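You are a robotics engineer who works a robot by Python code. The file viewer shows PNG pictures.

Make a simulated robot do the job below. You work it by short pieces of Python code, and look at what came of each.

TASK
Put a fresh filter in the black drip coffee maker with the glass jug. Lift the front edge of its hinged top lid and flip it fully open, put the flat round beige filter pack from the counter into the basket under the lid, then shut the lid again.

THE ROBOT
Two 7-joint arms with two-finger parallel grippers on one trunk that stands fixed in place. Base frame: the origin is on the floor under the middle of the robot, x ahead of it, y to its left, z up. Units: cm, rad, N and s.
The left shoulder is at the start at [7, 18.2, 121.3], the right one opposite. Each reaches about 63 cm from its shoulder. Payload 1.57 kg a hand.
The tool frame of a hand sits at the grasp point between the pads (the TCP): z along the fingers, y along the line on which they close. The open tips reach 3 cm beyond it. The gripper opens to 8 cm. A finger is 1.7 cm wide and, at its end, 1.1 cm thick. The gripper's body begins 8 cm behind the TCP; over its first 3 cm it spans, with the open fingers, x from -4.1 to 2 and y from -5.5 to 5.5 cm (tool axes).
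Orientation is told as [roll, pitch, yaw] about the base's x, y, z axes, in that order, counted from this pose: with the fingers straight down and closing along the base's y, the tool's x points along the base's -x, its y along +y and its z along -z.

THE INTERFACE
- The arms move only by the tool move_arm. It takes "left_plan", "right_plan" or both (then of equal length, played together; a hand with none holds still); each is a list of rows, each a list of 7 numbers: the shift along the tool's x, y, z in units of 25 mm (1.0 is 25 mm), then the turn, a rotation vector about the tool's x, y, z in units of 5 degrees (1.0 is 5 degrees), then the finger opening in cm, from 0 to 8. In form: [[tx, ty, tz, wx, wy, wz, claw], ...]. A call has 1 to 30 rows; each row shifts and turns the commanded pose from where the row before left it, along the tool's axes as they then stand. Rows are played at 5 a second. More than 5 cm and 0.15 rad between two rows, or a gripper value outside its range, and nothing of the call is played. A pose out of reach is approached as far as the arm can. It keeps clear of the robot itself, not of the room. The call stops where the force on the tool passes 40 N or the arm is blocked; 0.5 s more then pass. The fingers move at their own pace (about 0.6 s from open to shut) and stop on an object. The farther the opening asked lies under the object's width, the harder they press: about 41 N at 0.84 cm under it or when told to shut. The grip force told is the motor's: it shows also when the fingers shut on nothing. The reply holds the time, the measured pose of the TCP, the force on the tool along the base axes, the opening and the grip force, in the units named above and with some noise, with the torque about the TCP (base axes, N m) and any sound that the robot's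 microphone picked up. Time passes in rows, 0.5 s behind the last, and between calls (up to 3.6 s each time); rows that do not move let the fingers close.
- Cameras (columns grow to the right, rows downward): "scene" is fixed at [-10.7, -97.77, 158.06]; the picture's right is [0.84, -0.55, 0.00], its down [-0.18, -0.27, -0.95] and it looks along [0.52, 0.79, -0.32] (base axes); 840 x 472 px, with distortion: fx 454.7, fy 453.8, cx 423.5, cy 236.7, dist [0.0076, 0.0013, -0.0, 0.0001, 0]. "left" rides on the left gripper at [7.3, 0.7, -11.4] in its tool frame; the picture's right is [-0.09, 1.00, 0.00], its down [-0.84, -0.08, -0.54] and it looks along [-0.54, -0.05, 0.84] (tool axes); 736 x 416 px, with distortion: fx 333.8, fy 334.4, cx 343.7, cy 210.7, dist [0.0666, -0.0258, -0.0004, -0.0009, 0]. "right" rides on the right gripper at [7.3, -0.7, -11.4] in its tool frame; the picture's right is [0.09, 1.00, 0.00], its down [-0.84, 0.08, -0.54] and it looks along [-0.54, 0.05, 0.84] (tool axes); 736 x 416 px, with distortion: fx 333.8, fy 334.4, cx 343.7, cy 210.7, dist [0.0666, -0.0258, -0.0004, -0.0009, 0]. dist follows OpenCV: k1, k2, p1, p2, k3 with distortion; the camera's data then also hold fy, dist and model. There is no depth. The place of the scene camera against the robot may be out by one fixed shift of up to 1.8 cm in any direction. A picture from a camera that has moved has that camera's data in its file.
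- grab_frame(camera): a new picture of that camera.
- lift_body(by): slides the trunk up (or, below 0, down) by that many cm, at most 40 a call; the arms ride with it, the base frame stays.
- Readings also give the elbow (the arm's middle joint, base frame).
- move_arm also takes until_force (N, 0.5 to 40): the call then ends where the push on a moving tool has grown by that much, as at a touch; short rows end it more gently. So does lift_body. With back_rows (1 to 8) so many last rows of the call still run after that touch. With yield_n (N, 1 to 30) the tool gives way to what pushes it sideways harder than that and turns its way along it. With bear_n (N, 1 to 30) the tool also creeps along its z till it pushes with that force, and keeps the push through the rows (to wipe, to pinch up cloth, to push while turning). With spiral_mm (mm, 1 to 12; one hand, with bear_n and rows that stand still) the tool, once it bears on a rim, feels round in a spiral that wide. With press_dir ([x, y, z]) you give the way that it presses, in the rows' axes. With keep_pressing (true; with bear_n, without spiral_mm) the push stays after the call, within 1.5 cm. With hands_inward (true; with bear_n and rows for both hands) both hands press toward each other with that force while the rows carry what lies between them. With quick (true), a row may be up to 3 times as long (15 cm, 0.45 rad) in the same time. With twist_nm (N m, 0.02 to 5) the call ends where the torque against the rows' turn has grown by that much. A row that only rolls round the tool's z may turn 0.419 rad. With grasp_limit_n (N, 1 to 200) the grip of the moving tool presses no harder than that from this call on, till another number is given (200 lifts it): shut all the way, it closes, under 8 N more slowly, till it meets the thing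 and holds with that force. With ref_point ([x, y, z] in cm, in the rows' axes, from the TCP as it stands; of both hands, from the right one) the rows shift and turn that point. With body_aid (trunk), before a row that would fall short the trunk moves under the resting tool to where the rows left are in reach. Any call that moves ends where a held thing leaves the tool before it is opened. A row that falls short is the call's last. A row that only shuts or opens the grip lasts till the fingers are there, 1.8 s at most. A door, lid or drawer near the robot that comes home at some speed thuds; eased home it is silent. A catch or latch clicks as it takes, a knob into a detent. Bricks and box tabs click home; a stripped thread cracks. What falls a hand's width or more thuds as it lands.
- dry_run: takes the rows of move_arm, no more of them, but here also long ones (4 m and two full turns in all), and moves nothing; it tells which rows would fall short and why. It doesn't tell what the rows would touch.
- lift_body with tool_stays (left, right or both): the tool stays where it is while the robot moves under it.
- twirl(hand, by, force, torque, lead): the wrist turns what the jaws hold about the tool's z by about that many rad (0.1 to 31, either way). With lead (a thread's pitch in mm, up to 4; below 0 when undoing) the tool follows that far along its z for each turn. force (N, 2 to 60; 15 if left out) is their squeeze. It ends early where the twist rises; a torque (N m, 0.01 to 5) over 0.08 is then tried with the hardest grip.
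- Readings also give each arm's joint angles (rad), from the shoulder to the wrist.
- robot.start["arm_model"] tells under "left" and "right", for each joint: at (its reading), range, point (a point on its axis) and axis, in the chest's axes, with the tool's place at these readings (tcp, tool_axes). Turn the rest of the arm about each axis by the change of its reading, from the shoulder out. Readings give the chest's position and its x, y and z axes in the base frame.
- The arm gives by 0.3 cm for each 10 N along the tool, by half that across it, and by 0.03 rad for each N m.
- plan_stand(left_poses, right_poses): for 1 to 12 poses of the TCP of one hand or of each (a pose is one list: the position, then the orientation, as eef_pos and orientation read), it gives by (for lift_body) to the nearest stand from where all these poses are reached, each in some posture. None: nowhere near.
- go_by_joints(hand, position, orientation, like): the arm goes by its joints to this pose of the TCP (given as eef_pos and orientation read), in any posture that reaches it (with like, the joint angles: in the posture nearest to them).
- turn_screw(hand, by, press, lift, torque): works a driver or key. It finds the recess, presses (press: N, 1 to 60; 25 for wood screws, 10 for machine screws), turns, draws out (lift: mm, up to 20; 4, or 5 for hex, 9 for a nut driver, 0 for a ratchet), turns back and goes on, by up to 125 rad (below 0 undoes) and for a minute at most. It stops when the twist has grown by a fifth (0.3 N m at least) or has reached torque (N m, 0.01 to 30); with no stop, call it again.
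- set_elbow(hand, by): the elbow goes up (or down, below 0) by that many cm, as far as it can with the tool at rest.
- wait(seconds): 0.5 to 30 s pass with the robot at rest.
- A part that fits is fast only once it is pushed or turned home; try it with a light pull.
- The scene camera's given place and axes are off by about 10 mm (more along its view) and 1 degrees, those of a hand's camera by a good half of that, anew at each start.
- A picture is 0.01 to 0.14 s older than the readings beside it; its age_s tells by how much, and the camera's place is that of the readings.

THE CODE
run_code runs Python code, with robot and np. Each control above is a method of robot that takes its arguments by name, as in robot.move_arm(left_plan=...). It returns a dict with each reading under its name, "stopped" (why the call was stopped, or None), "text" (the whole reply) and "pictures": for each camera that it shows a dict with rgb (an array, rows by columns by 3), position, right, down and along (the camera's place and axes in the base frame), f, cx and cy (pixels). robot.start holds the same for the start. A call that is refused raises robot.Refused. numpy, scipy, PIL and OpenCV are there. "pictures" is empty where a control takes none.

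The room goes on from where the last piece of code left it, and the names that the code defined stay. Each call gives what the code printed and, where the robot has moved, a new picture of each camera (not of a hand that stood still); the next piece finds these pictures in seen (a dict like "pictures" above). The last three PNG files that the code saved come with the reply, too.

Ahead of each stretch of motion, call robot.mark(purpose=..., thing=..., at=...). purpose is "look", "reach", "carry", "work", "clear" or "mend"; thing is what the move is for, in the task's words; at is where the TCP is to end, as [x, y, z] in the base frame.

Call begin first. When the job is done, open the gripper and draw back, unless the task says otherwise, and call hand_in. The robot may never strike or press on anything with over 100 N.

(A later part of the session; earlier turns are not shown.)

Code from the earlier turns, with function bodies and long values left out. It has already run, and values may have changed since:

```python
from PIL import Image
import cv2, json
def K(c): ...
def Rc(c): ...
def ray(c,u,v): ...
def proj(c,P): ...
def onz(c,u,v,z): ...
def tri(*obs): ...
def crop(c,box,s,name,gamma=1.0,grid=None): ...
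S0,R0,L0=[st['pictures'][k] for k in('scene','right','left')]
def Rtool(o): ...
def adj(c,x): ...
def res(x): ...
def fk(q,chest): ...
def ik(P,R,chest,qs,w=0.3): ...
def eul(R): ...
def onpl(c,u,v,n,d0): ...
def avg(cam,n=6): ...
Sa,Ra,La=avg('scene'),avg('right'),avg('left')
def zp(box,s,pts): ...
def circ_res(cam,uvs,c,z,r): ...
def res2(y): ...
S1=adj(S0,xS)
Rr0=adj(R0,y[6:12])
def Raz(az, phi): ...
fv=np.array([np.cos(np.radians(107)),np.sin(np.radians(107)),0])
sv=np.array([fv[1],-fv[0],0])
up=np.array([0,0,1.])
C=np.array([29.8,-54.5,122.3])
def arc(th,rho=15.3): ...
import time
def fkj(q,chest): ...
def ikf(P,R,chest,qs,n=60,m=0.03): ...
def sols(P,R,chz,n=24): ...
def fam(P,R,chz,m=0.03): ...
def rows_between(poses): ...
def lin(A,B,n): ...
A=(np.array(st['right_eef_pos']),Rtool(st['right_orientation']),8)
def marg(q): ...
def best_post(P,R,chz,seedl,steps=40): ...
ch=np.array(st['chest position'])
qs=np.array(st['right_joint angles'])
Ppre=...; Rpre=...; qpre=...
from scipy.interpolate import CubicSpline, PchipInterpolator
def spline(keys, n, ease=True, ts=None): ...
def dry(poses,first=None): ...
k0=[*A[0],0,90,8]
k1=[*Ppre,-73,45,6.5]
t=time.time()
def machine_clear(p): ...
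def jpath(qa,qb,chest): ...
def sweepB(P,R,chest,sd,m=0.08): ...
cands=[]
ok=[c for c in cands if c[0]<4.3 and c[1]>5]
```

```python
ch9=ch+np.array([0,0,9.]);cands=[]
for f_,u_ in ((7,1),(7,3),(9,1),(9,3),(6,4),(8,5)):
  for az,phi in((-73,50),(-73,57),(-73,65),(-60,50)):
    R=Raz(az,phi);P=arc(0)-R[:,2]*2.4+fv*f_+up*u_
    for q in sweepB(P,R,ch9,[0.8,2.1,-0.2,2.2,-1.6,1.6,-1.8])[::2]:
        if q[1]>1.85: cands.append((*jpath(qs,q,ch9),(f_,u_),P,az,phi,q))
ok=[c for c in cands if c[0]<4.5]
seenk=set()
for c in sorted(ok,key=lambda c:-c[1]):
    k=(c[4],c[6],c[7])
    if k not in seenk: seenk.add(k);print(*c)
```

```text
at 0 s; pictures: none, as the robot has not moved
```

```python
print(len(cands))
seenk=set()
for c in sorted(cands,key=lambda c:c[0]):
    k=(c[4],c[6],c[7])
    if k not in seenk: seenk.add(k);print(*c)
c=sorted(cands,key=lambda c:c[0])[0]
for t in np.linspace(0,1,11):
    p,Rr,pts,_=fkj(qs+(c[-1]-qs)*t,ch9);print('  ',round(t,1),'tcp',p,'z',Rr[:,2],'elb',pts[3],'wr',pts[5])
```

```text
80
5.6 8.4 38.4 119.9 (9, 1) [ 24.5  -37.18 125.48] -73 65 [ 0.5   2.06 -0.02  2.2  -1.34  1.8  -1.4 ]
5.9 8.4 38.9 119.4 (9, 1) [ 24.42 -36.9  125.31] -73 57 [ 0.45  1.99  0.09  2.35 -1.45  1.9  -1.25]
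6.1 5.4 37.9 121.0 (7, 3) [ 24.61 -38.72 127.14] -60 50 [ 0.87  1.99 -0.21  2.42 -1.57  1.85 -1.57]
6.3 6.5 40.5 119.2 (7, 1) [ 25.09 -39.09 125.48] -73 65 [ 0.53  2.06 -0.09  2.13 -1.4   1.78 -1.5 ]
6.4 8.4 38.3 121.1 (9, 3) [ 24.5  -37.18 127.48] -73 65 [ 0.46  2.08  0.09  2.13 -1.3   1.85 -1.44]
6.5 6.4 40.5 118.8 (7, 1) [ 25.   -38.81 125.31] -73 57 [ 0.53  1.95 -0.02  2.29 -1.53  1.9  -1.35]
6.8 8.4 38.9 120.6 (9, 3) [ 24.42 -36.9  127.31] -73 57 [ 0.45  2.16  0.08  2.28 -1.35  1.78 -1.33]
6.8 4.5 38.8 121.3 (6, 4) [ 24.91 -39.68 128.14] -60 50 [ 0.86  2.   -0.2   2.35 -1.58  1.85 -1.65]
6.8 6.6 37.3 122.4 (8, 5) [ 24.32 -37.77 129.14] -60 50 [ 0.74  2.02  0.    2.38 -1.47  1.89 -1.57]
7.2 6.4 41.7 118.0 (7, 1) [ 24.93 -38.58 125.14] -73 50 [ 0.47  1.98  0.01  2.41 -1.6   1.9  -1.23]
7.2 6.5 40.5 120.3 (7, 3) [ 25.09 -39.09 127.48] -73 65 [ 0.48  2.07  0.02  2.06 -1.36  1.84 -1.53]
7.2 8.3 39.8 119.9 (9, 3) [ 24.35 -36.67 127.14] -73 50 [ 0.41  2.21  0.11  2.41 -1.41  1.76 -1.2 ]
7.5 6.4 41.0 119.8 (7, 3) [ 25.   -38.81 127.31] -73 57 [ 0.48  2.12  0.01  2.22 -1.43  1.79 -1.41]
7.9 6.4 41.5 119.3 (7, 3) [ 24.93 -38.58 127.14] -73 50 [ 0.44  2.03  0.1   2.35 -1.54  1.91 -1.29]
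7.9 7.7 39.8 121.6 (8, 5) [ 24.8  -38.13 129.48] -73 65 [ 0.42  2.13  0.13  2.01 -1.28  1.87 -1.54]
8.1 5.6 41.8 120.4 (6, 4) [ 25.38 -40.05 128.48] -73 65 [ 0.45  2.09  0.04  1.98 -1.36  1.84 -1.6 ]
8.1 7.6 40.1 121.2 (8, 5) [ 24.71 -37.85 129.31] -73 57 [ 0.43  2.15  0.14  2.17 -1.36  1.85 -1.42]
8.4 5.5 42.2 119.9 (6, 4) [ 25.3  -39.77 128.31] -73 57 [ 0.48  2.12  0.02  2.15 -1.44  1.81 -1.48]
8.5 7.6 40.9 120.7 (8, 5) [ 24.64 -37.63 129.14] -73 50 [ 0.43  2.22  0.13  2.3  -1.4   1.79 -1.31]
8.6 5.5 42.5 119.5 (6, 4) [ 25.23 -39.54 128.14] -73 50 [ 0.46  2.02  0.1   2.28 -1.56  1.92 -1.36]
   0.0 tcp [ 33.48 -18.21 138.82] z [ 0.01  0.   -1.  ] elb [ 16.7 -23.3 149.4] wr [ 33.35 -18.21 159.81]
   0.1 tcp [ 33.82 -17.56 133.51] z [-0.17  0.12 -0.98] elb [ 19.78 -26.62 146.14] wr [ 37.3  -20.14 154.05]
   0.2 tcp [ 33.35 -17.4  129.39] z [-0.27  0.24 -0.93] elb [ 21.46 -29.82 142.17] wr [ 39.11 -22.47 148.93]
   0.3 tcp [ 32.59 -18.01 126.25] z [-0.32  0.35 -0.88] elb [ 21.54 -32.8  138.04] wr [ 39.23 -25.45 144.72]
   0.4 tcp [ 31.74 -19.53 123.79] z [-0.29  0.45 -0.84] elb [ 20.05 -35.44 134.35] wr [ 37.88 -28.95 141.52]
   0.5 tcp [ 30.76 -21.97 121.84] z [-0.21  0.5  -0.84] elb [ 17.25 -37.59 131.69] wr [ 35.27 -32.46 139.46]
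   0.6 tcp [ 29.48 -25.2  120.45] z [-0.11  0.48 -0.87] elb [ 13.63 -39.13 130.49] wr [ 31.75 -35.25 138.75]
   0.7 tcp [ 27.87 -28.91 119.91] z [-0.    0.37 -0.93] elb [  9.84 -39.94 130.98] wr [ 27.97 -36.58 139.45]
   0.8 tcp [ 26.14 -32.59 120.55] z [ 0.07  0.16 -0.98] elb [  6.6  -39.94 133.09] wr [ 24.75 -35.94 141.22]
   0.9 tcp [ 24.8  -35.58 122.51] z [ 0.1  -0.11 -0.99] elb [  4.53 -39.1  136.44] wr [ 22.7  -33.2  143.26]
   1.0 tcp [ 24.51 -37.18 125.48] z [ 0.12 -0.4  -0.91] elb [  4.06 -37.42 140.44] wr [ 21.92 -28.7  144.5 ]
at 0 s; pictures: none, as the robot has not moved
```

```python
for P,phi in (([24.5,-37,122.5],65),([24.6,-37.5,122.5],65),([24.6,-37.5,122],68),([25,-37.5,122.5],62)):
    R=Raz(-73,phi);o=[(*jpath(qs,q,ch9),q,marg(q)) for q in sweepB(np.array(P,float),R,ch9,[0.5,2.06,0,2.2,-1.34,1.8,-1.4]) if q[1]>1.85]
    for c in sorted(o,key=lambda c:c[0])[:3]:print(P,phi,*c)
```

```text
[24.5, -37, 122.5] 65 4.3 8.5 38.3 118.2 [ 0.6   1.92 -0.14  2.3  -1.46  1.85 -1.32] 0.1603134060389264
[24.5, -37, 122.5] 65 4.4 8.3 38.7 118.1 [ 0.57  1.99 -0.16  2.3  -1.43  1.77 -1.33] 0.21099223899089603
[24.5, -37, 122.5] 65 4.4 8.3 38.7 118.1 [ 0.57  1.99 -0.16  2.3  -1.43  1.77 -1.33] 0.21099223899089603
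[24.6, -37.5, 122.5] 65 4.4 8.1 38.6 118.1 [ 0.63  1.91 -0.18  2.28 -1.47  1.85 -1.34] 0.1591483626559289
[24.6, -37.5, 122.5] 65 4.6 8.0 39.1 117.9 [ 0.59  1.99 -0.18  2.28 -1.45  1.77 -1.35] 0.22849323922840226
[24.6, -37.5, 122.5] 65 4.6 8.0 39.1 117.9 [ 0.59  1.99 -0.18  2.28 -1.45  1.77 -1.35] 0.22849323922840226
[24.6, -37.5, 122] 68 3.9 8.0 38.3 118.1 [ 0.67  1.9  -0.23  2.25 -1.46  1.84 -1.38] 0.16231753330795118
[24.6, -37.5, 122] 68 4.2 7.9 38.8 117.8 [ 0.62  1.97 -0.23  2.25 -1.43  1.77 -1.39] 0.23943272658345505
[24.6, -37.5, 122] 68 4.2 7.9 38.8 117.8 [ 0.62  1.97 -0.23  2.25 -1.43  1.77 -1.39] 0.23943272658345505
[25, -37.5, 122.5] 62 4.6 7.8 39.0 117.9 [ 0.57  1.85 -0.11  2.32 -1.54  1.91 -1.29] 0.09377831498352607
[25, -37.5, 122.5] 62 4.8 7.8 39.4 117.7 [ 0.55  1.93 -0.12  2.32 -1.51  1.83 -1.3 ] 0.1759646179134795
[25, -37.5, 122.5] 62 5.0 7.6 39.8 117.5 [ 0.52  2.   -0.14  2.32 -1.48  1.75 -1.3 ] 0.1934343591951908
at 0 s; pictures: none, as the robot has not moved
```

```python
def show(r):
    for k in ('stopped','time_s','right_eef_pos','right_orientation','right_contact_force','right_torque','right_opening','right_finger_force','right_joint angles','right_elbow','chest position'): print(k,r.get(k))
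    for l in r['text'].split('\n'):
        if not l.startswith(('left_','right_','time_s','chest','trunk')): print('|',l)
def pose(r): return (np.array(r['right_eef_pos']),Rtool(r['right_orientation']),r['right_opening'])
P1=np.array([24.6,-37.4,122.0]);R1=Raz(-73,67)
robot.mark(purpose='reach',thing="front edge of the coffee maker's lid",at=P1.tolist())
r=robot.lift_body(by=9);show(r)
qs1=np.array(r['right_joint angles']);ch1=np.array(r['chest position'])
qT,e=ikf(P1,R1,ch1,np.array([0.62,1.96,-0.21,2.26,-1.44,1.78,-1.38]));jp=jpath(qs1,qT,ch1);print(qT,e,jp)
if jp[0]<4.7:
    r=robot.go_by_joints(hand='right',position=P1.tolist(),orientation=eul(R1).tolist(),like=qT.tolist());show(r)
```

```text
stopped the arm was blocked (arm near the robot's body); the commanded pose is now the measured one
time_s 1.0
right_eef_pos [33.77, -18.23, 131.18]
right_orientation [0.003, -0.001, -0.003]
right_contact_force [1.2, -0.6, -0.8]
right_torque [-0.01, 0.04, 0.02]
right_opening 7.99
right_finger_force 0.0
right_joint angles [2.751, 0.295, -2.449, 0.922, -0.524, 2.021, -2.786]
right_elbow [16.6, -23.38, 141.93]
chest position [0.37, 0.0, 122.63]
| stops so far: 1
| stopped: the arm was blocked (arm near the robot's body); the commanded pose is now the measured one
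[ 0.38  2.07  0.23  1.99 -1.27  1.95 -1.51] 0.001056191301194755 (np.float64(7.6), np.float64(6.1), np.float64(39.0), np.float64(114.4))
at 1 s; pictures: scene, right, left
```

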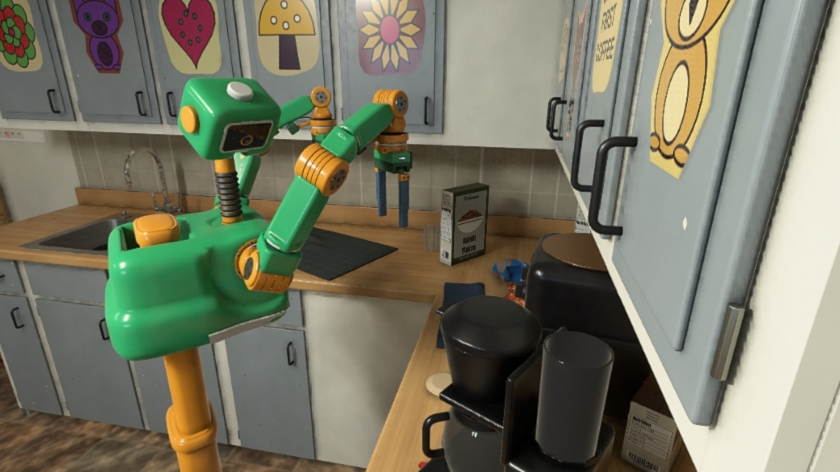

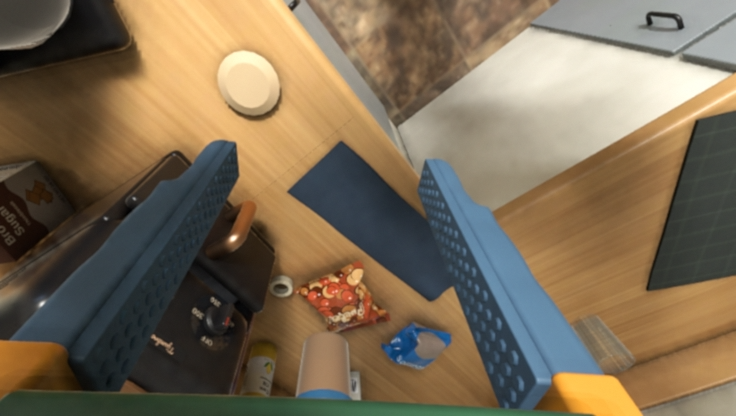

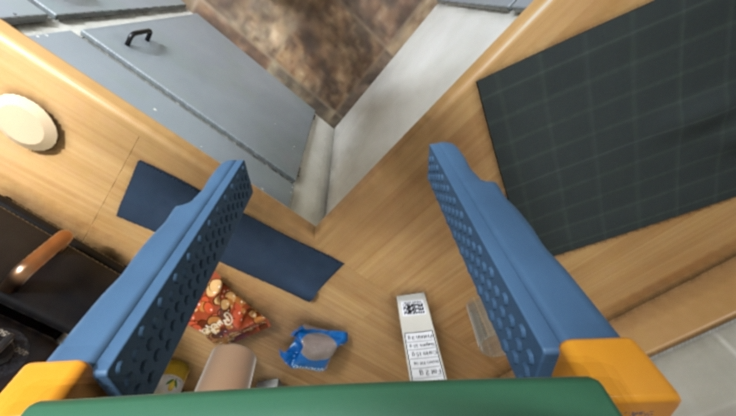

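```python
print(r['text'])
crop(seen['scene'],(260,70,440,240),6,'z0.png',0.8,20)
print(robot.dry_run(right_plan=[[0,0,0.4,0,0,0,8]],left_plan=[[0,0,0.4,0,0,0,8]])['text'])
print(robot.dry_run(right_plan=[[0,0,0,0,0,0,8]],left_plan=[[0,0,0,0,0,0,8]])['text'])
```

```text
time_s: 1.0
left_eef_pos: [33.66, 18.15, 131.01]
left_orientation: [-0.002, -0.001, 0.001]
left_contact_force: [0.6, 0.1, -0.2]
left_torque: [-0.01, -0.02, 0.02]
left_opening: 8.0
left_finger_force: 0.1
left_joint angles: [2.745, 0.305, -2.429, 0.932, 2.604, -2.019, 0.367]
left_elbow: [16.77, 23.62, 141.35]
right_eef_pos: [33.77, -18.23, 131.18]
right_orientation: [0.003, -0.001, -0.003]
right_contact_force: [1.2, -0.6, -0.8]
right_torque: [-0.01, 0.04, 0.02]
right_opening: 7.99
right_finger_force: 0.0
right_joint angles: [2.751, 0.295, -2.449, 0.922, -0.524, 2.021, -2.786]
right_elbow: [16.6, -23.38, 141.93]
trunk travel left (down, up): [-86.4, 7.6]
chest position: [0.37, 0.0, 122.63]
chest axes: [[1.0, 0.0, -0.0027], [0.0, 1.0, 0.0002], [0.0027, -0.0002, 1.0]]
stops so far: 1
stopped: the arm was blocked (arm near the robot's body); the commanded pose is now the measured one
every row is in reach
every row is in reach
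at 1 s; pictures: scene, z0.png
```

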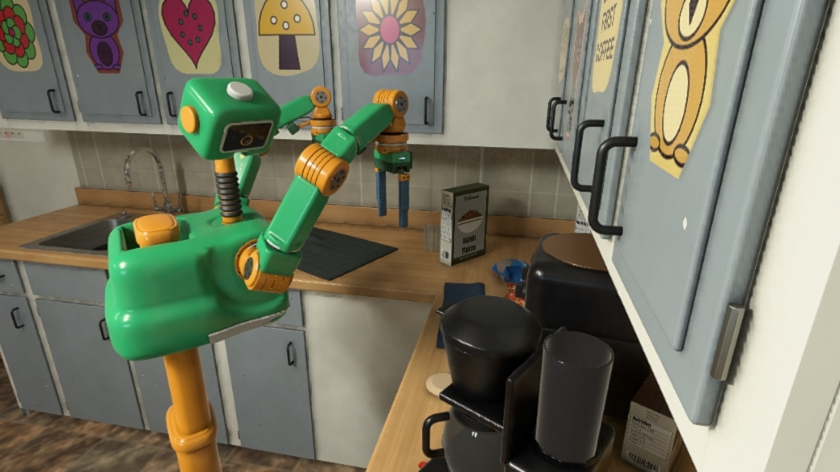

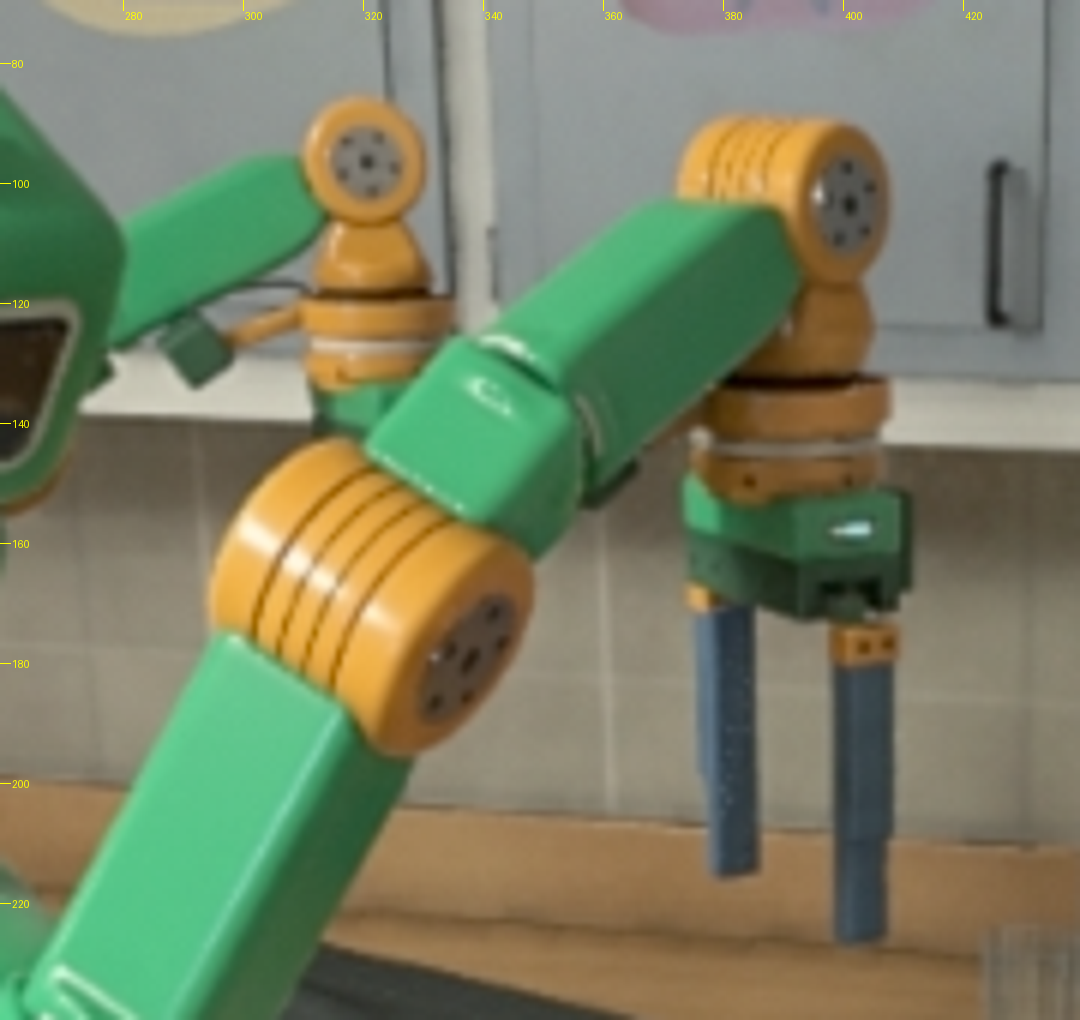

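```python
ch1=np.array(r['chest position']);A=pose(r)
def ikA(P,R,chest,j1=2.9):
    q=np.array([j1,1.1,-2.1,1.9,-1.4,1.8,-2.1])
    for it in range(40):
        p,Rr,_,J=fkj(q,chest);e=np.r_[P-p,20*cv2.Rodrigues(R@Rr.T)[0][:,0]]
        if np.linalg.norm(e)<0.02:return q if marg(q)>0.04 else None
        Jw=J[:,1:];dq=Jw.T@np.linalg.solve(Jw@Jw.T+0.5*np.eye(6),e);dq*=min(1,.4/np.abs(dq).max());q[1:]+=dq
Vs=[]
for x_ in (28,31,34):
 for y_ in (-28,-32,-36):
  for z_ in (120,123,126):
   for az,phi in((-10,50),(-20,50),(-20,60),(-30,55),(-30,65),(-20,40),(-40,70)):
    q=ikA(np.array([x_,y_,z_],float),Raz(az,phi),ch1)
    if q is not None and q[1]>0.9: Vs.append((np.array([x_,y_,z_],float),az,phi,q))
Ts=[]
for P in ([25,-38,120],[25,-38,123],[25.5,-39,125],[27,-37,122],[26,-36,120]):
  for az,phi in((-73,45),(-73,55),(-60,45),(-50,45),(-60,55)):
    for q in sweepB(np.array(P,float),Raz(az,phi),ch1,[0.6,2.1,0,2.2,-1.5,1.7,-1.6],0.12)[::3]:
        if q[1]>1.9: Ts.append((np.array(P,float),az,phi,q))
print(len(Vs),len(Ts))
def jq(qa,qb,chest):
    tr=[fkj(qa+(qb-qa)*t,chest) for t in np.linspace(0,1,7)]
    Pp=np.array([a[0] for a in tr]);return min(Pp[0,2],Pp[-1,2])-Pp[:,2].min(),np.linalg.norm(np.diff(Pp,axis=0),axis=1).sum(),min(machine_clear(a[0]+3*a[1][:,2]+s*4.5*a[1][:,1]) for a in tr for s in(-1,1))
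G=arc(0)+np.array([0,0,2]);out=[];t=time.time()
Vs.sort(key=lambda v:-v[3][1])
for v in Vs[:30]:
    for T in Ts[::2]:
        sk,L,cl=jq(v[3],T[3],ch1)
        out.append((round(np.linalg.norm(v[0]-A[0])+L+np.linalg.norm(T[0]-G),1),round(sk,1),round(cl,1),v,T))
print(time.time()-t)
for o in sorted([o for o in out if o[1]<4.2 and o[2]>4.5],key=lambda o:o[0])[:12]: print(o[:3],*o[3],'|',*o[4])
print(min(o[1] for o in out))
```

```text
114 41
2.83927059173584
(np.float64(38.6), np.float64(2.4), np.float64(4.7)) [ 28. -28. 123.] -10 50 [ 2.9   1.51 -1.77  2.39 -1.28  1.92 -2.1 ] | [ 25. -38. 120.] -60 55 [ 0.71  2.09 -0.09  2.32 -1.44  1.76 -1.61]
(np.float64(39.6), np.float64(2.3), np.float64(5.1)) [ 28. -28. 123.] -10 50 [ 2.9   1.51 -1.77  2.39 -1.28  1.92 -2.1 ] | [ 26. -36. 120.] -60 55 [ 0.51  2.13  0.08  2.33 -1.39  1.72 -1.5 ]
(np.float64(39.7), np.float64(1.8), np.float64(4.8)) [ 31. -32. 126.] -20 40 [ 2.9   1.5  -1.82  2.33 -1.57  1.91 -2.12] | [ 25. -38. 120.] -60 55 [ 0.71  2.09 -0.09  2.32 -1.44  1.76 -1.61]
(np.float64(39.9), np.float64(3.7), np.float64(5.4)) [ 28. -28. 123.] -10 50 [ 2.9   1.51 -1.77  2.39 -1.28  1.92 -2.1 ] | [ 27. -37. 122.] -60 55 [ 0.45  2.16  0.14  2.19 -1.38  1.73 -1.6 ]
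(np.float64(40.3), np.float64(3.9), np.float64(5.2)) [ 28. -28. 123.] -10 50 [ 2.9   1.51 -1.77  2.39 -1.28  1.92 -2.1 ] | [ 27. -37. 122.] -60 45 [ 0.48  2.19  0.12  2.38 -1.5   1.7  -1.46]
(np.float64(40.9), np.float64(3.1), np.float64(4.8)) [ 28. -28. 123.] -10 50 [ 2.9   1.51 -1.77  2.39 -1.28  1.92 -2.1 ] | [ 25. -38. 120.] -73 55 [ 0.44  2.17  0.06  2.26 -1.4   1.76 -1.36]
(np.float64(41.1), np.float64(3.8), np.float64(5.4)) [ 31. -32. 126.] -20 40 [ 2.9   1.5  -1.82  2.33 -1.57  1.91 -2.12] | [ 25. -38. 123.] -60 45 [ 0.68  2.24 -0.01  2.38 -1.45  1.68 -1.57]
(np.float64(41.3), np.float64(2.9), np.float64(5.1)) [ 31. -32. 126.] -20 40 [ 2.9   1.5  -1.82  2.33 -1.57  1.91 -2.12] | [ 27. -37. 122.] -60 45 [ 0.48  2.19  0.12  2.38 -1.5   1.7  -1.46]
(np.float64(41.3), np.float64(1.6), np.float64(5.0)) [ 31. -32. 126.] -20 40 [ 2.9   1.5  -1.82  2.33 -1.57  1.91 -2.12] | [ 26. -36. 120.] -60 55 [ 0.51  2.13  0.08  2.33 -1.39  1.72 -1.5 ]
(np.float64(41.4), np.float64(3.0), np.float64(5.3)) [ 31. -32. 126.] -20 40 [ 2.9   1.5  -1.82  2.33 -1.57  1.91 -2.12] | [ 27. -37. 122.] -60 55 [ 0.45  2.16  0.14  2.19 -1.38  1.73 -1.6 ]
(np.float64(41.8), np.float64(4.1), np.float64(5.1)) [ 31. -32. 126.] -20 40 [ 2.9   1.5  -1.82  2.33 -1.57  1.91 -2.12] | [ 25. -38. 123.] -60 55 [ 0.62  2.22  0.    2.19 -1.33  1.71 -1.71]
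(np.float64(42.1), np.float64(3.1), np.float64(4.7)) [ 28. -28. 123.] -10 50 [ 2.9   1.51 -1.77  2.39 -1.28  1.92 -2.1 ] | [ 26. -36. 120.] -60 55 [ 0.52  2.35 -0.04  2.33 -1.3   1.49 -1.56]
0.7
at 1 s; pictures: none, as the robot has not moved
```

```python
def cur():
    return pose(LAST)
def run(poses,first=True,**kw):
    global LAST
    if first: poses=[cur()]+list(poses[1:])
    rows=rows_between(poses)
    LAST=robot.move_arm(right_plan=rows,**kw);show(LAST);return LAST
LAST=r
ps=spline([[*A[0],0,90,8],[31,-32,125.5,-20,42,6.5]],11)
d=dry(ps,A);print(d)
if d.startswith('every'):
    robot.mark(purpose='reach',thing="front edge of the coffee maker's lid",at=[25.5,-38.5,123])
    run(ps)
```

```text
every row is in reach
stopped None
time_s 4.4
right_eef_pos [30.73, -31.92, 125.54]
right_orientation [0.005, -0.836, -0.353]
right_contact_force [0.8, 1.0, -0.4]
right_torque [-0.01, 0.0, 0.03]
right_opening 6.52
right_finger_force 0.0
right_joint angles [2.983, 1.492, -1.901, 2.318, -1.531, 1.925, -2.112]
right_elbow [8.11, -39.88, 126.3]
chest position [0.2, -0.09, 122.69]
| right joints allow a turn about the tool's z of: [5.061, -0.873]
| stops so far: 1
at 4 s; pictures: scene, right
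```

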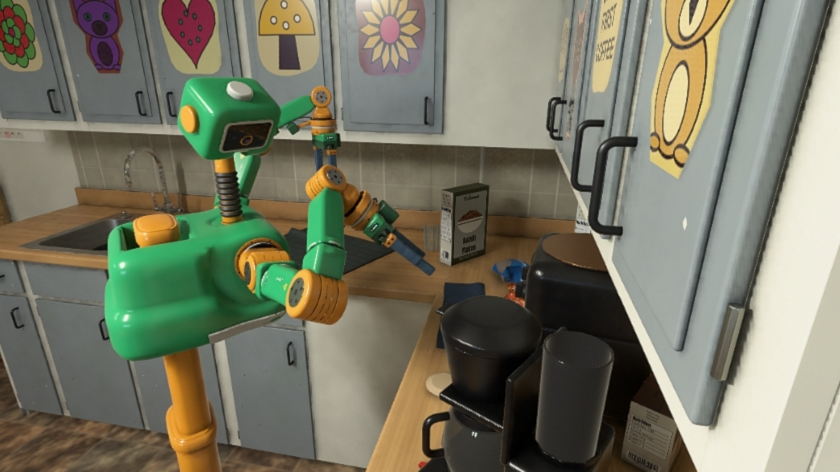

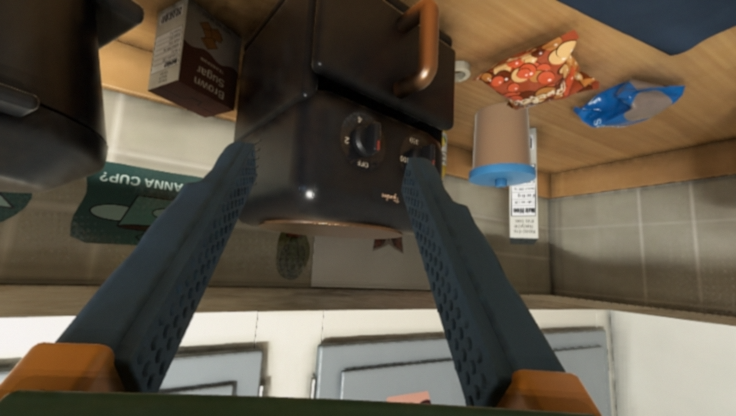

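```python
Rv=avg('right',4);Sv=avg('scene',4)
crop(Rv,(0,0,160,210),5,'z0.png',0.5,20)
qa=np.array(LAST['right_joint angles']);ch1=np.array(LAST['chest position'])
print(fkj(qa,ch1)[0])
o=[]
for P in ([25,-38,121.5],[25,-38,123],[25.2,-38.7,122],[25,-38,120]):
  for az,phi in((-73,45),(-73,50),(-73,55),(-65,48)):
    for q in sweepB(np.array(P,float),Raz(az,phi),ch1,[0.6,2.1,0,2.2,-1.5,1.7,-1.6],0.12):
        if q[1]>1.95: o.append((*jpath(qa,q,ch1),P,az,phi,q))
sk=set()
for c in sorted(o,key=lambda c:c[0]):
    k=(tuple(c[4]),c[5],c[6])
    if k not in sk: sk.add(k);print(*c)
```

```text
[ 30.42 -31.94 125.77]
2.4 4.1 17.2 117.6 [25, -38, 120] -73 55 [ 0.41  2.1   0.12  2.25 -1.43  1.83 -1.34]
2.5 4.0 17.7 117.5 [25, -38, 120] -73 50 [ 0.39  2.13  0.12  2.34 -1.48  1.82 -1.27]
2.9 5.1 16.2 118.6 [25, -38, 121.5] -65 48 [ 0.55  2.1   0.09  2.37 -1.49  1.83 -1.44]
3.2 5.3 16.6 118.8 [25.2, -38.7, 122] -65 48 [ 0.56  2.1   0.07  2.33 -1.51  1.83 -1.49]
3.4 4.5 18.2 118.1 [25, -38, 121.5] -73 55 [ 0.39  2.13  0.17  2.2  -1.39  1.86 -1.38]
3.5 4.4 18.7 118.0 [25, -38, 121.5] -73 50 [ 0.38  2.16  0.17  2.28 -1.44  1.84 -1.31]
3.7 4.3 19.4 117.8 [25, -38, 121.5] -73 45 [ 0.36  2.19  0.18  2.36 -1.49  1.83 -1.24]
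3.8 4.6 18.7 118.2 [25.2, -38.7, 122] -73 55 [ 0.4   2.13  0.16  2.16 -1.41  1.86 -1.43]
3.9 5.5 17.3 119.1 [25, -38, 123] -65 48 [ 0.53  2.13  0.15  2.31 -1.45  1.84 -1.48]
3.9 4.5 19.1 118.1 [25.2, -38.7, 122] -73 50 [ 0.4   2.15  0.16  2.24 -1.46  1.85 -1.36]
4.0 4.4 19.7 118.0 [25.2, -38.7, 122] -73 45 [ 0.38  2.18  0.16  2.33 -1.51  1.83 -1.29]
4.4 4.8 19.5 118.6 [25, -38, 123] -73 55 [ 0.37  2.16  0.23  2.14 -1.37  1.88 -1.43]
4.5 4.8 19.8 118.5 [25, -38, 123] -73 50 [ 0.37  2.18  0.23  2.22 -1.41  1.87 -1.36]
4.6 4.8 20.4 118.4 [25, -38, 123] -73 45 [ 0.36  2.21  0.23  2.31 -1.46  1.85 -1.29]
at 4 s; pictures: z0.png
```

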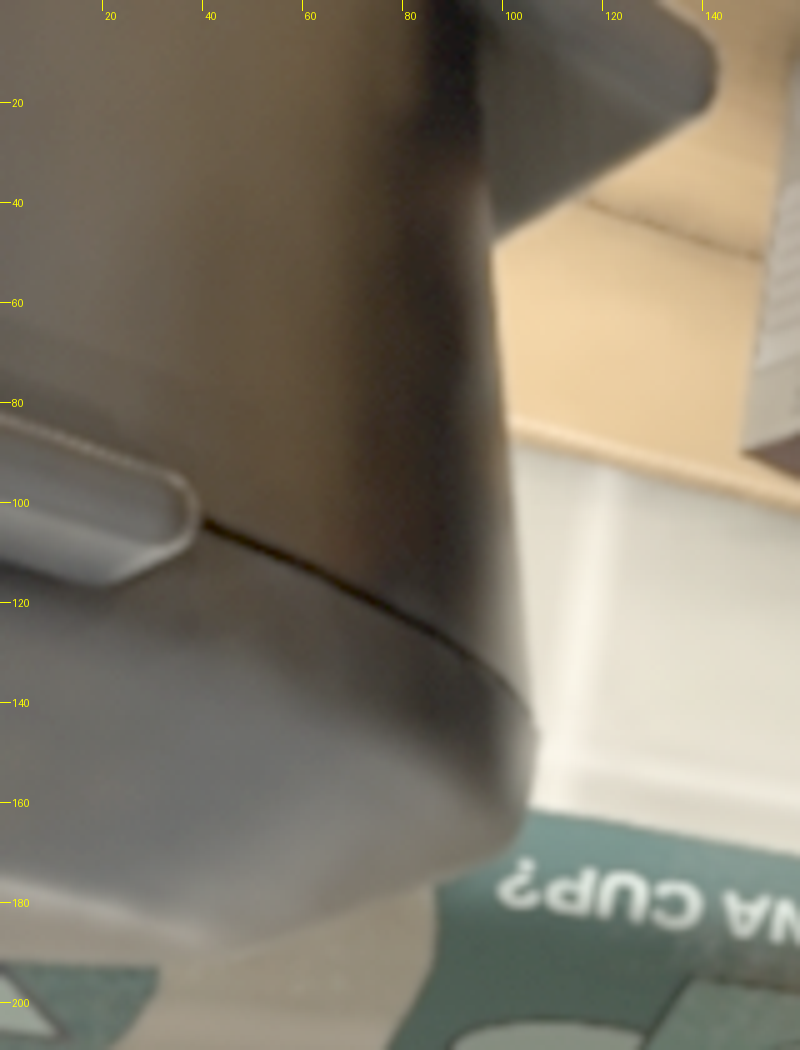

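```python
dRc=Rc(Rr0)@Rc(R0).T; dpc=Rc(R0)@(Rr0['position']-R0['position'])
def fixR(c):
    c=dict(c);M=Rc(c);c['position']=np.array(c['position'])+M.T@dpc;c['right'],c['down'],c['along']=dRc@M;return c
Pt,e=tri((fixR(Rv),36,106),(S1,446,303.5));print(Pt,e,Pt@sv,Pt@fv)
P1=np.array([25,-38,121.8]);R1=Raz(-73,50)
qT,e=ikf(P1,R1,ch1,np.array([0.38,2.16,0.17,2.28,-1.44,1.84,-1.31]));jp=jpath(qa,qT,ch1);print(qT,jp)
if jp[0]<4.3 and Pt@fv<-51:
    LAST=robot.go_by_joints(hand='right',position=P1.tolist(),orientation=eul(R1).tolist(),like=qT.tolist());show(LAST)
```

```text
[ 28.18 -45.42 121.95] [0.0, 0.0] 13.672449307950526 -51.671673066542134
[ 0.38  2.17  0.18  2.27 -1.43  1.84 -1.32] (np.float64(3.7), np.float64(4.5), np.float64(19.0), np.float64(118.1))
stopped None
time_s 8.3
right_eef_pos [24.94, -37.96, 121.78]
right_orientation [0.001, -0.69, -1.276]
right_contact_force [-0.7, 0.1, -0.4]
right_torque [0.0, -0.01, -0.01]
right_opening 6.52
right_finger_force 0.0
right_joint angles [0.415, 2.21, 0.143, 2.271, -1.405, 1.803, -1.337]
right_elbow [3.6, -35.67, 135.7]
chest position [0.19, -0.07, 122.65]
| stops so far: 1
at 8 s; pictures: scene, right
```

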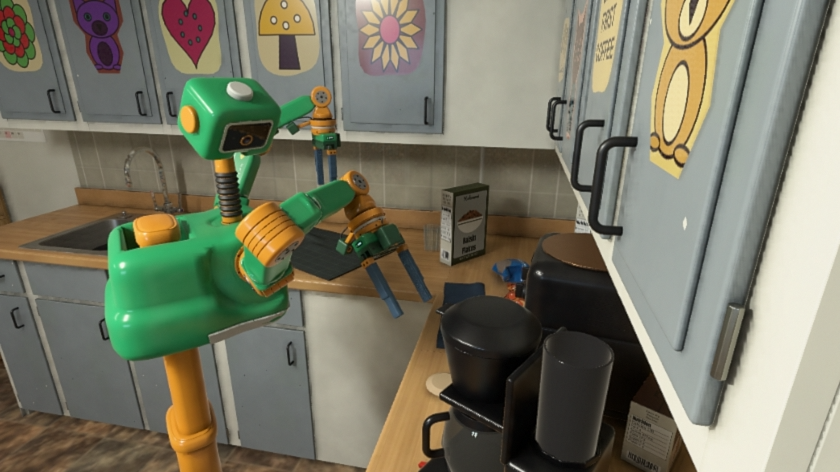

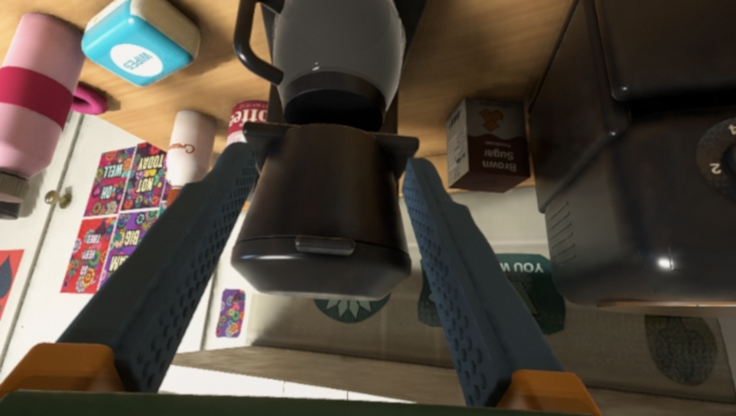

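```python
Rw=avg('right',6);Sw=avg('scene',6);posW=cur();posV=None
crop(Rw,(220,110,430,310),6,'z0.png',0.5,20)
crop(Rw,(280,225,370,265),14,'z1.png',0.5,10)
crop(Sw,(360,250,470,340),12,'z2.png',0.6,10)
for s_ in(-1,1):
    tip=posW[0]+posW[1]@np.array([0,s_*(posW[2]/2+.55),3]);print(proj(S1,tip))
    for xx in(-.85,.85): print('  hand',proj(fixR(Rw),posW[0]+posW[1]@np.array([xx,s_*posW[2]/2,3])),proj(Rw,posW[0]+posW[1]@np.array([xx,s_*posW[2]/2,3])))
```

```text
[[398.75 315.94]]
  hand [[268.46 181.89]] [[272.97 185.43]]
  hand [[267.35 148.79]] [[272.1  153.13]]
[[427.91 299.6 ]]
  hand [[401.52 192.7 ]] [[403.78 196.15]]
  hand [[408.53 161.14]] [[410.7  165.22]]
at 8 s; pictures: z0.png, z1.png, z2.png
```

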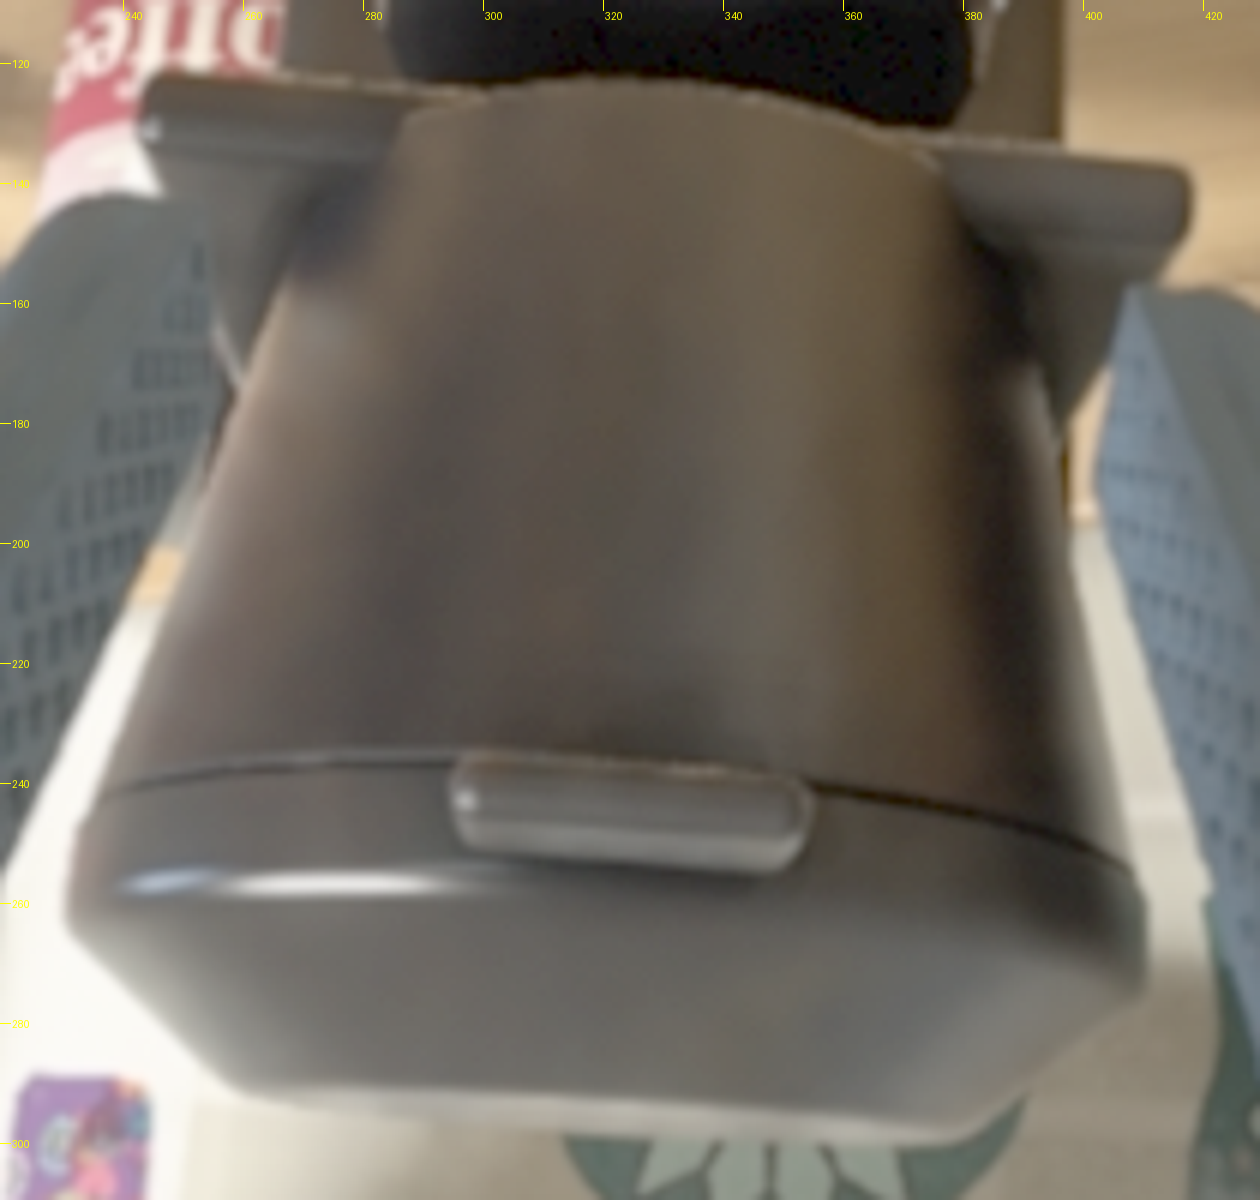

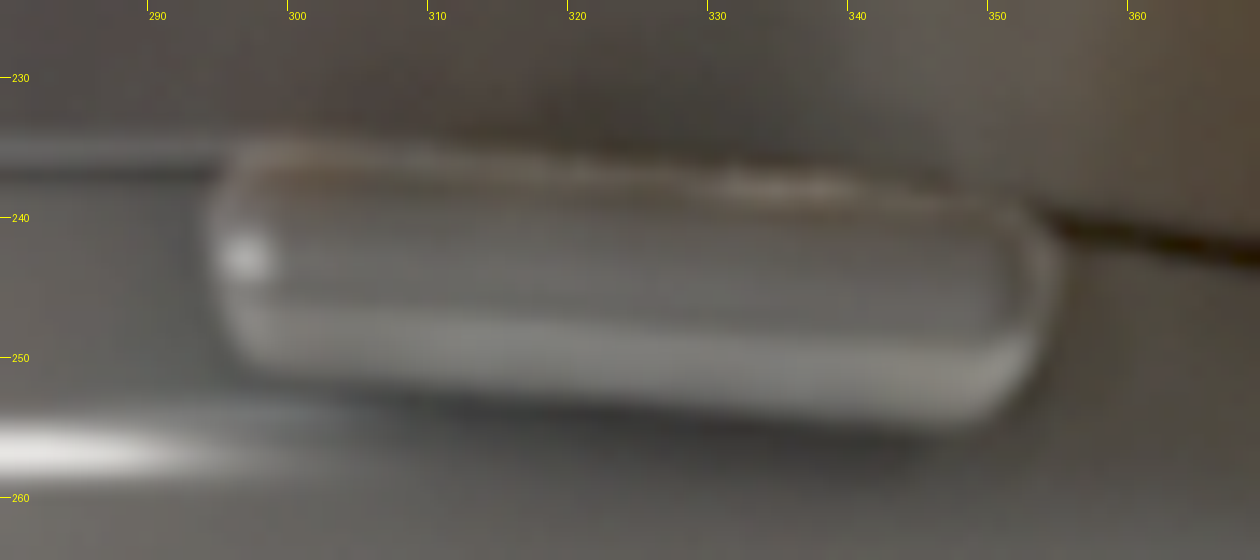

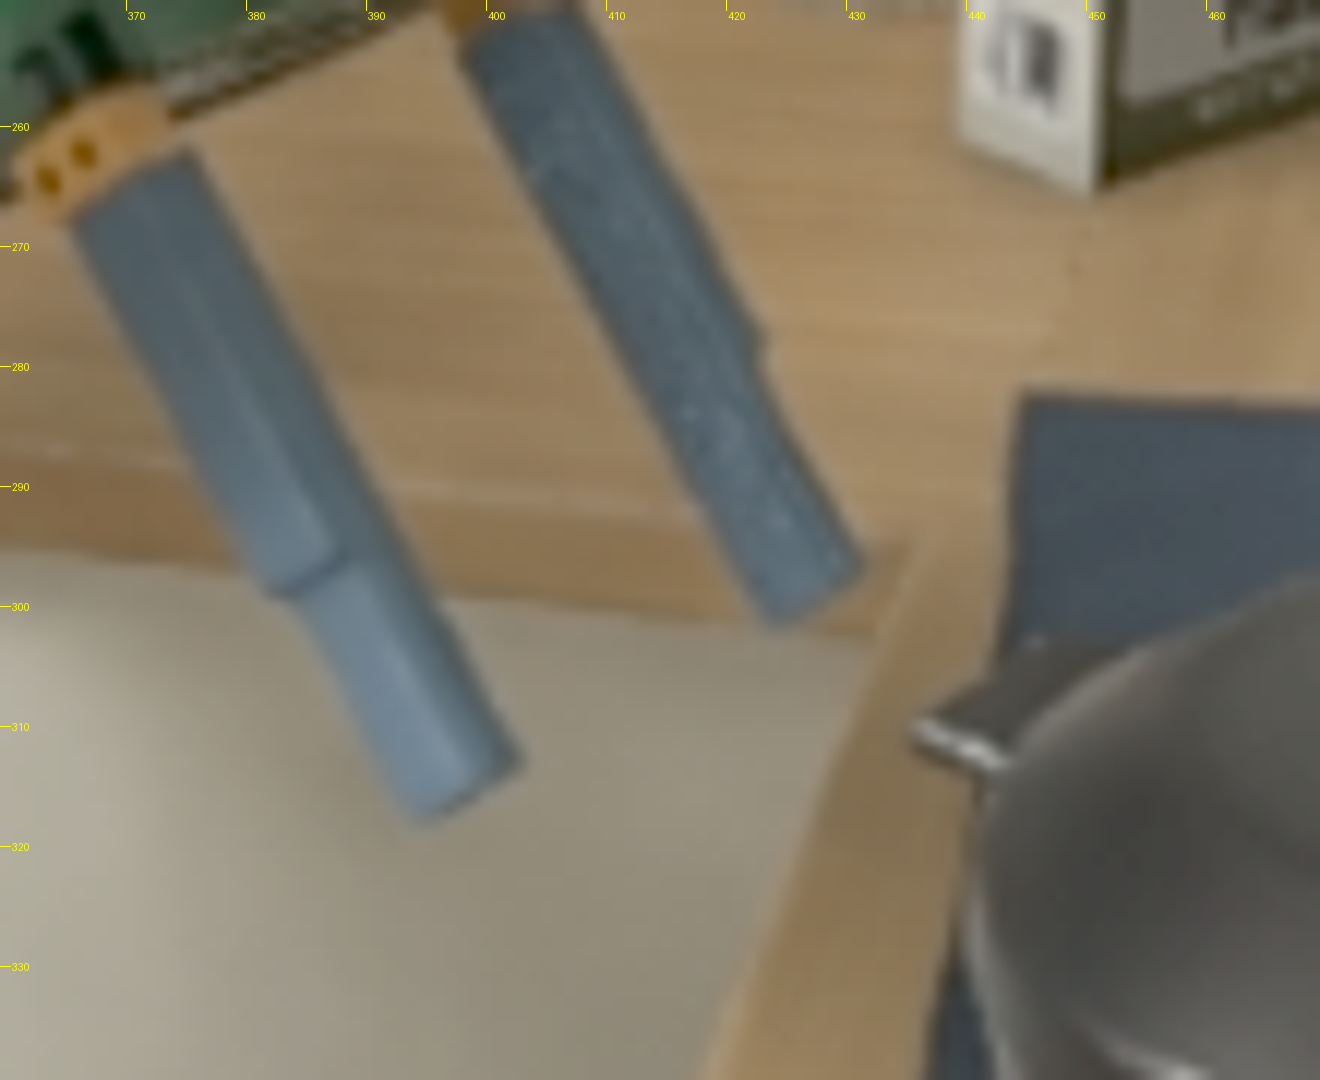

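```python
def tile(items,name,cols=2):
    ims=[crop(*it[:3],'_t.png',*it[3:]) for it in items]
    w=max(i.width for i in ims);h=max(i.height for i in ims)
    T=Image.new('RGB',(w*cols,h*((len(ims)+cols-1)//cols)))
    for k,i in enumerate(ims):T.paste(i,((k%cols)*w,(k//cols)*h))
    T.save(name)
    import os;os.remove('_t.png')
tile([(Ra,(195,130,265,200),10,0.8,10),(Ra,(400,145,470,215),10,0.8,10),(La,(200,145,270,215),10,0.8,10),(La,(410,130,480,200),10,0.8,10)],'z0.png')
tile([(Rv,(215,130,285,200),10,0.5,10),(Rv,(385,145,455,215),10,0.5,10),(Sv,(400,240,450,290),14,0.7,10),(Rw,(215,130,285,200),10,0.5,10)],'z1.png')
```

```text
at 8 s; pictures: z0.png, z1.png
```

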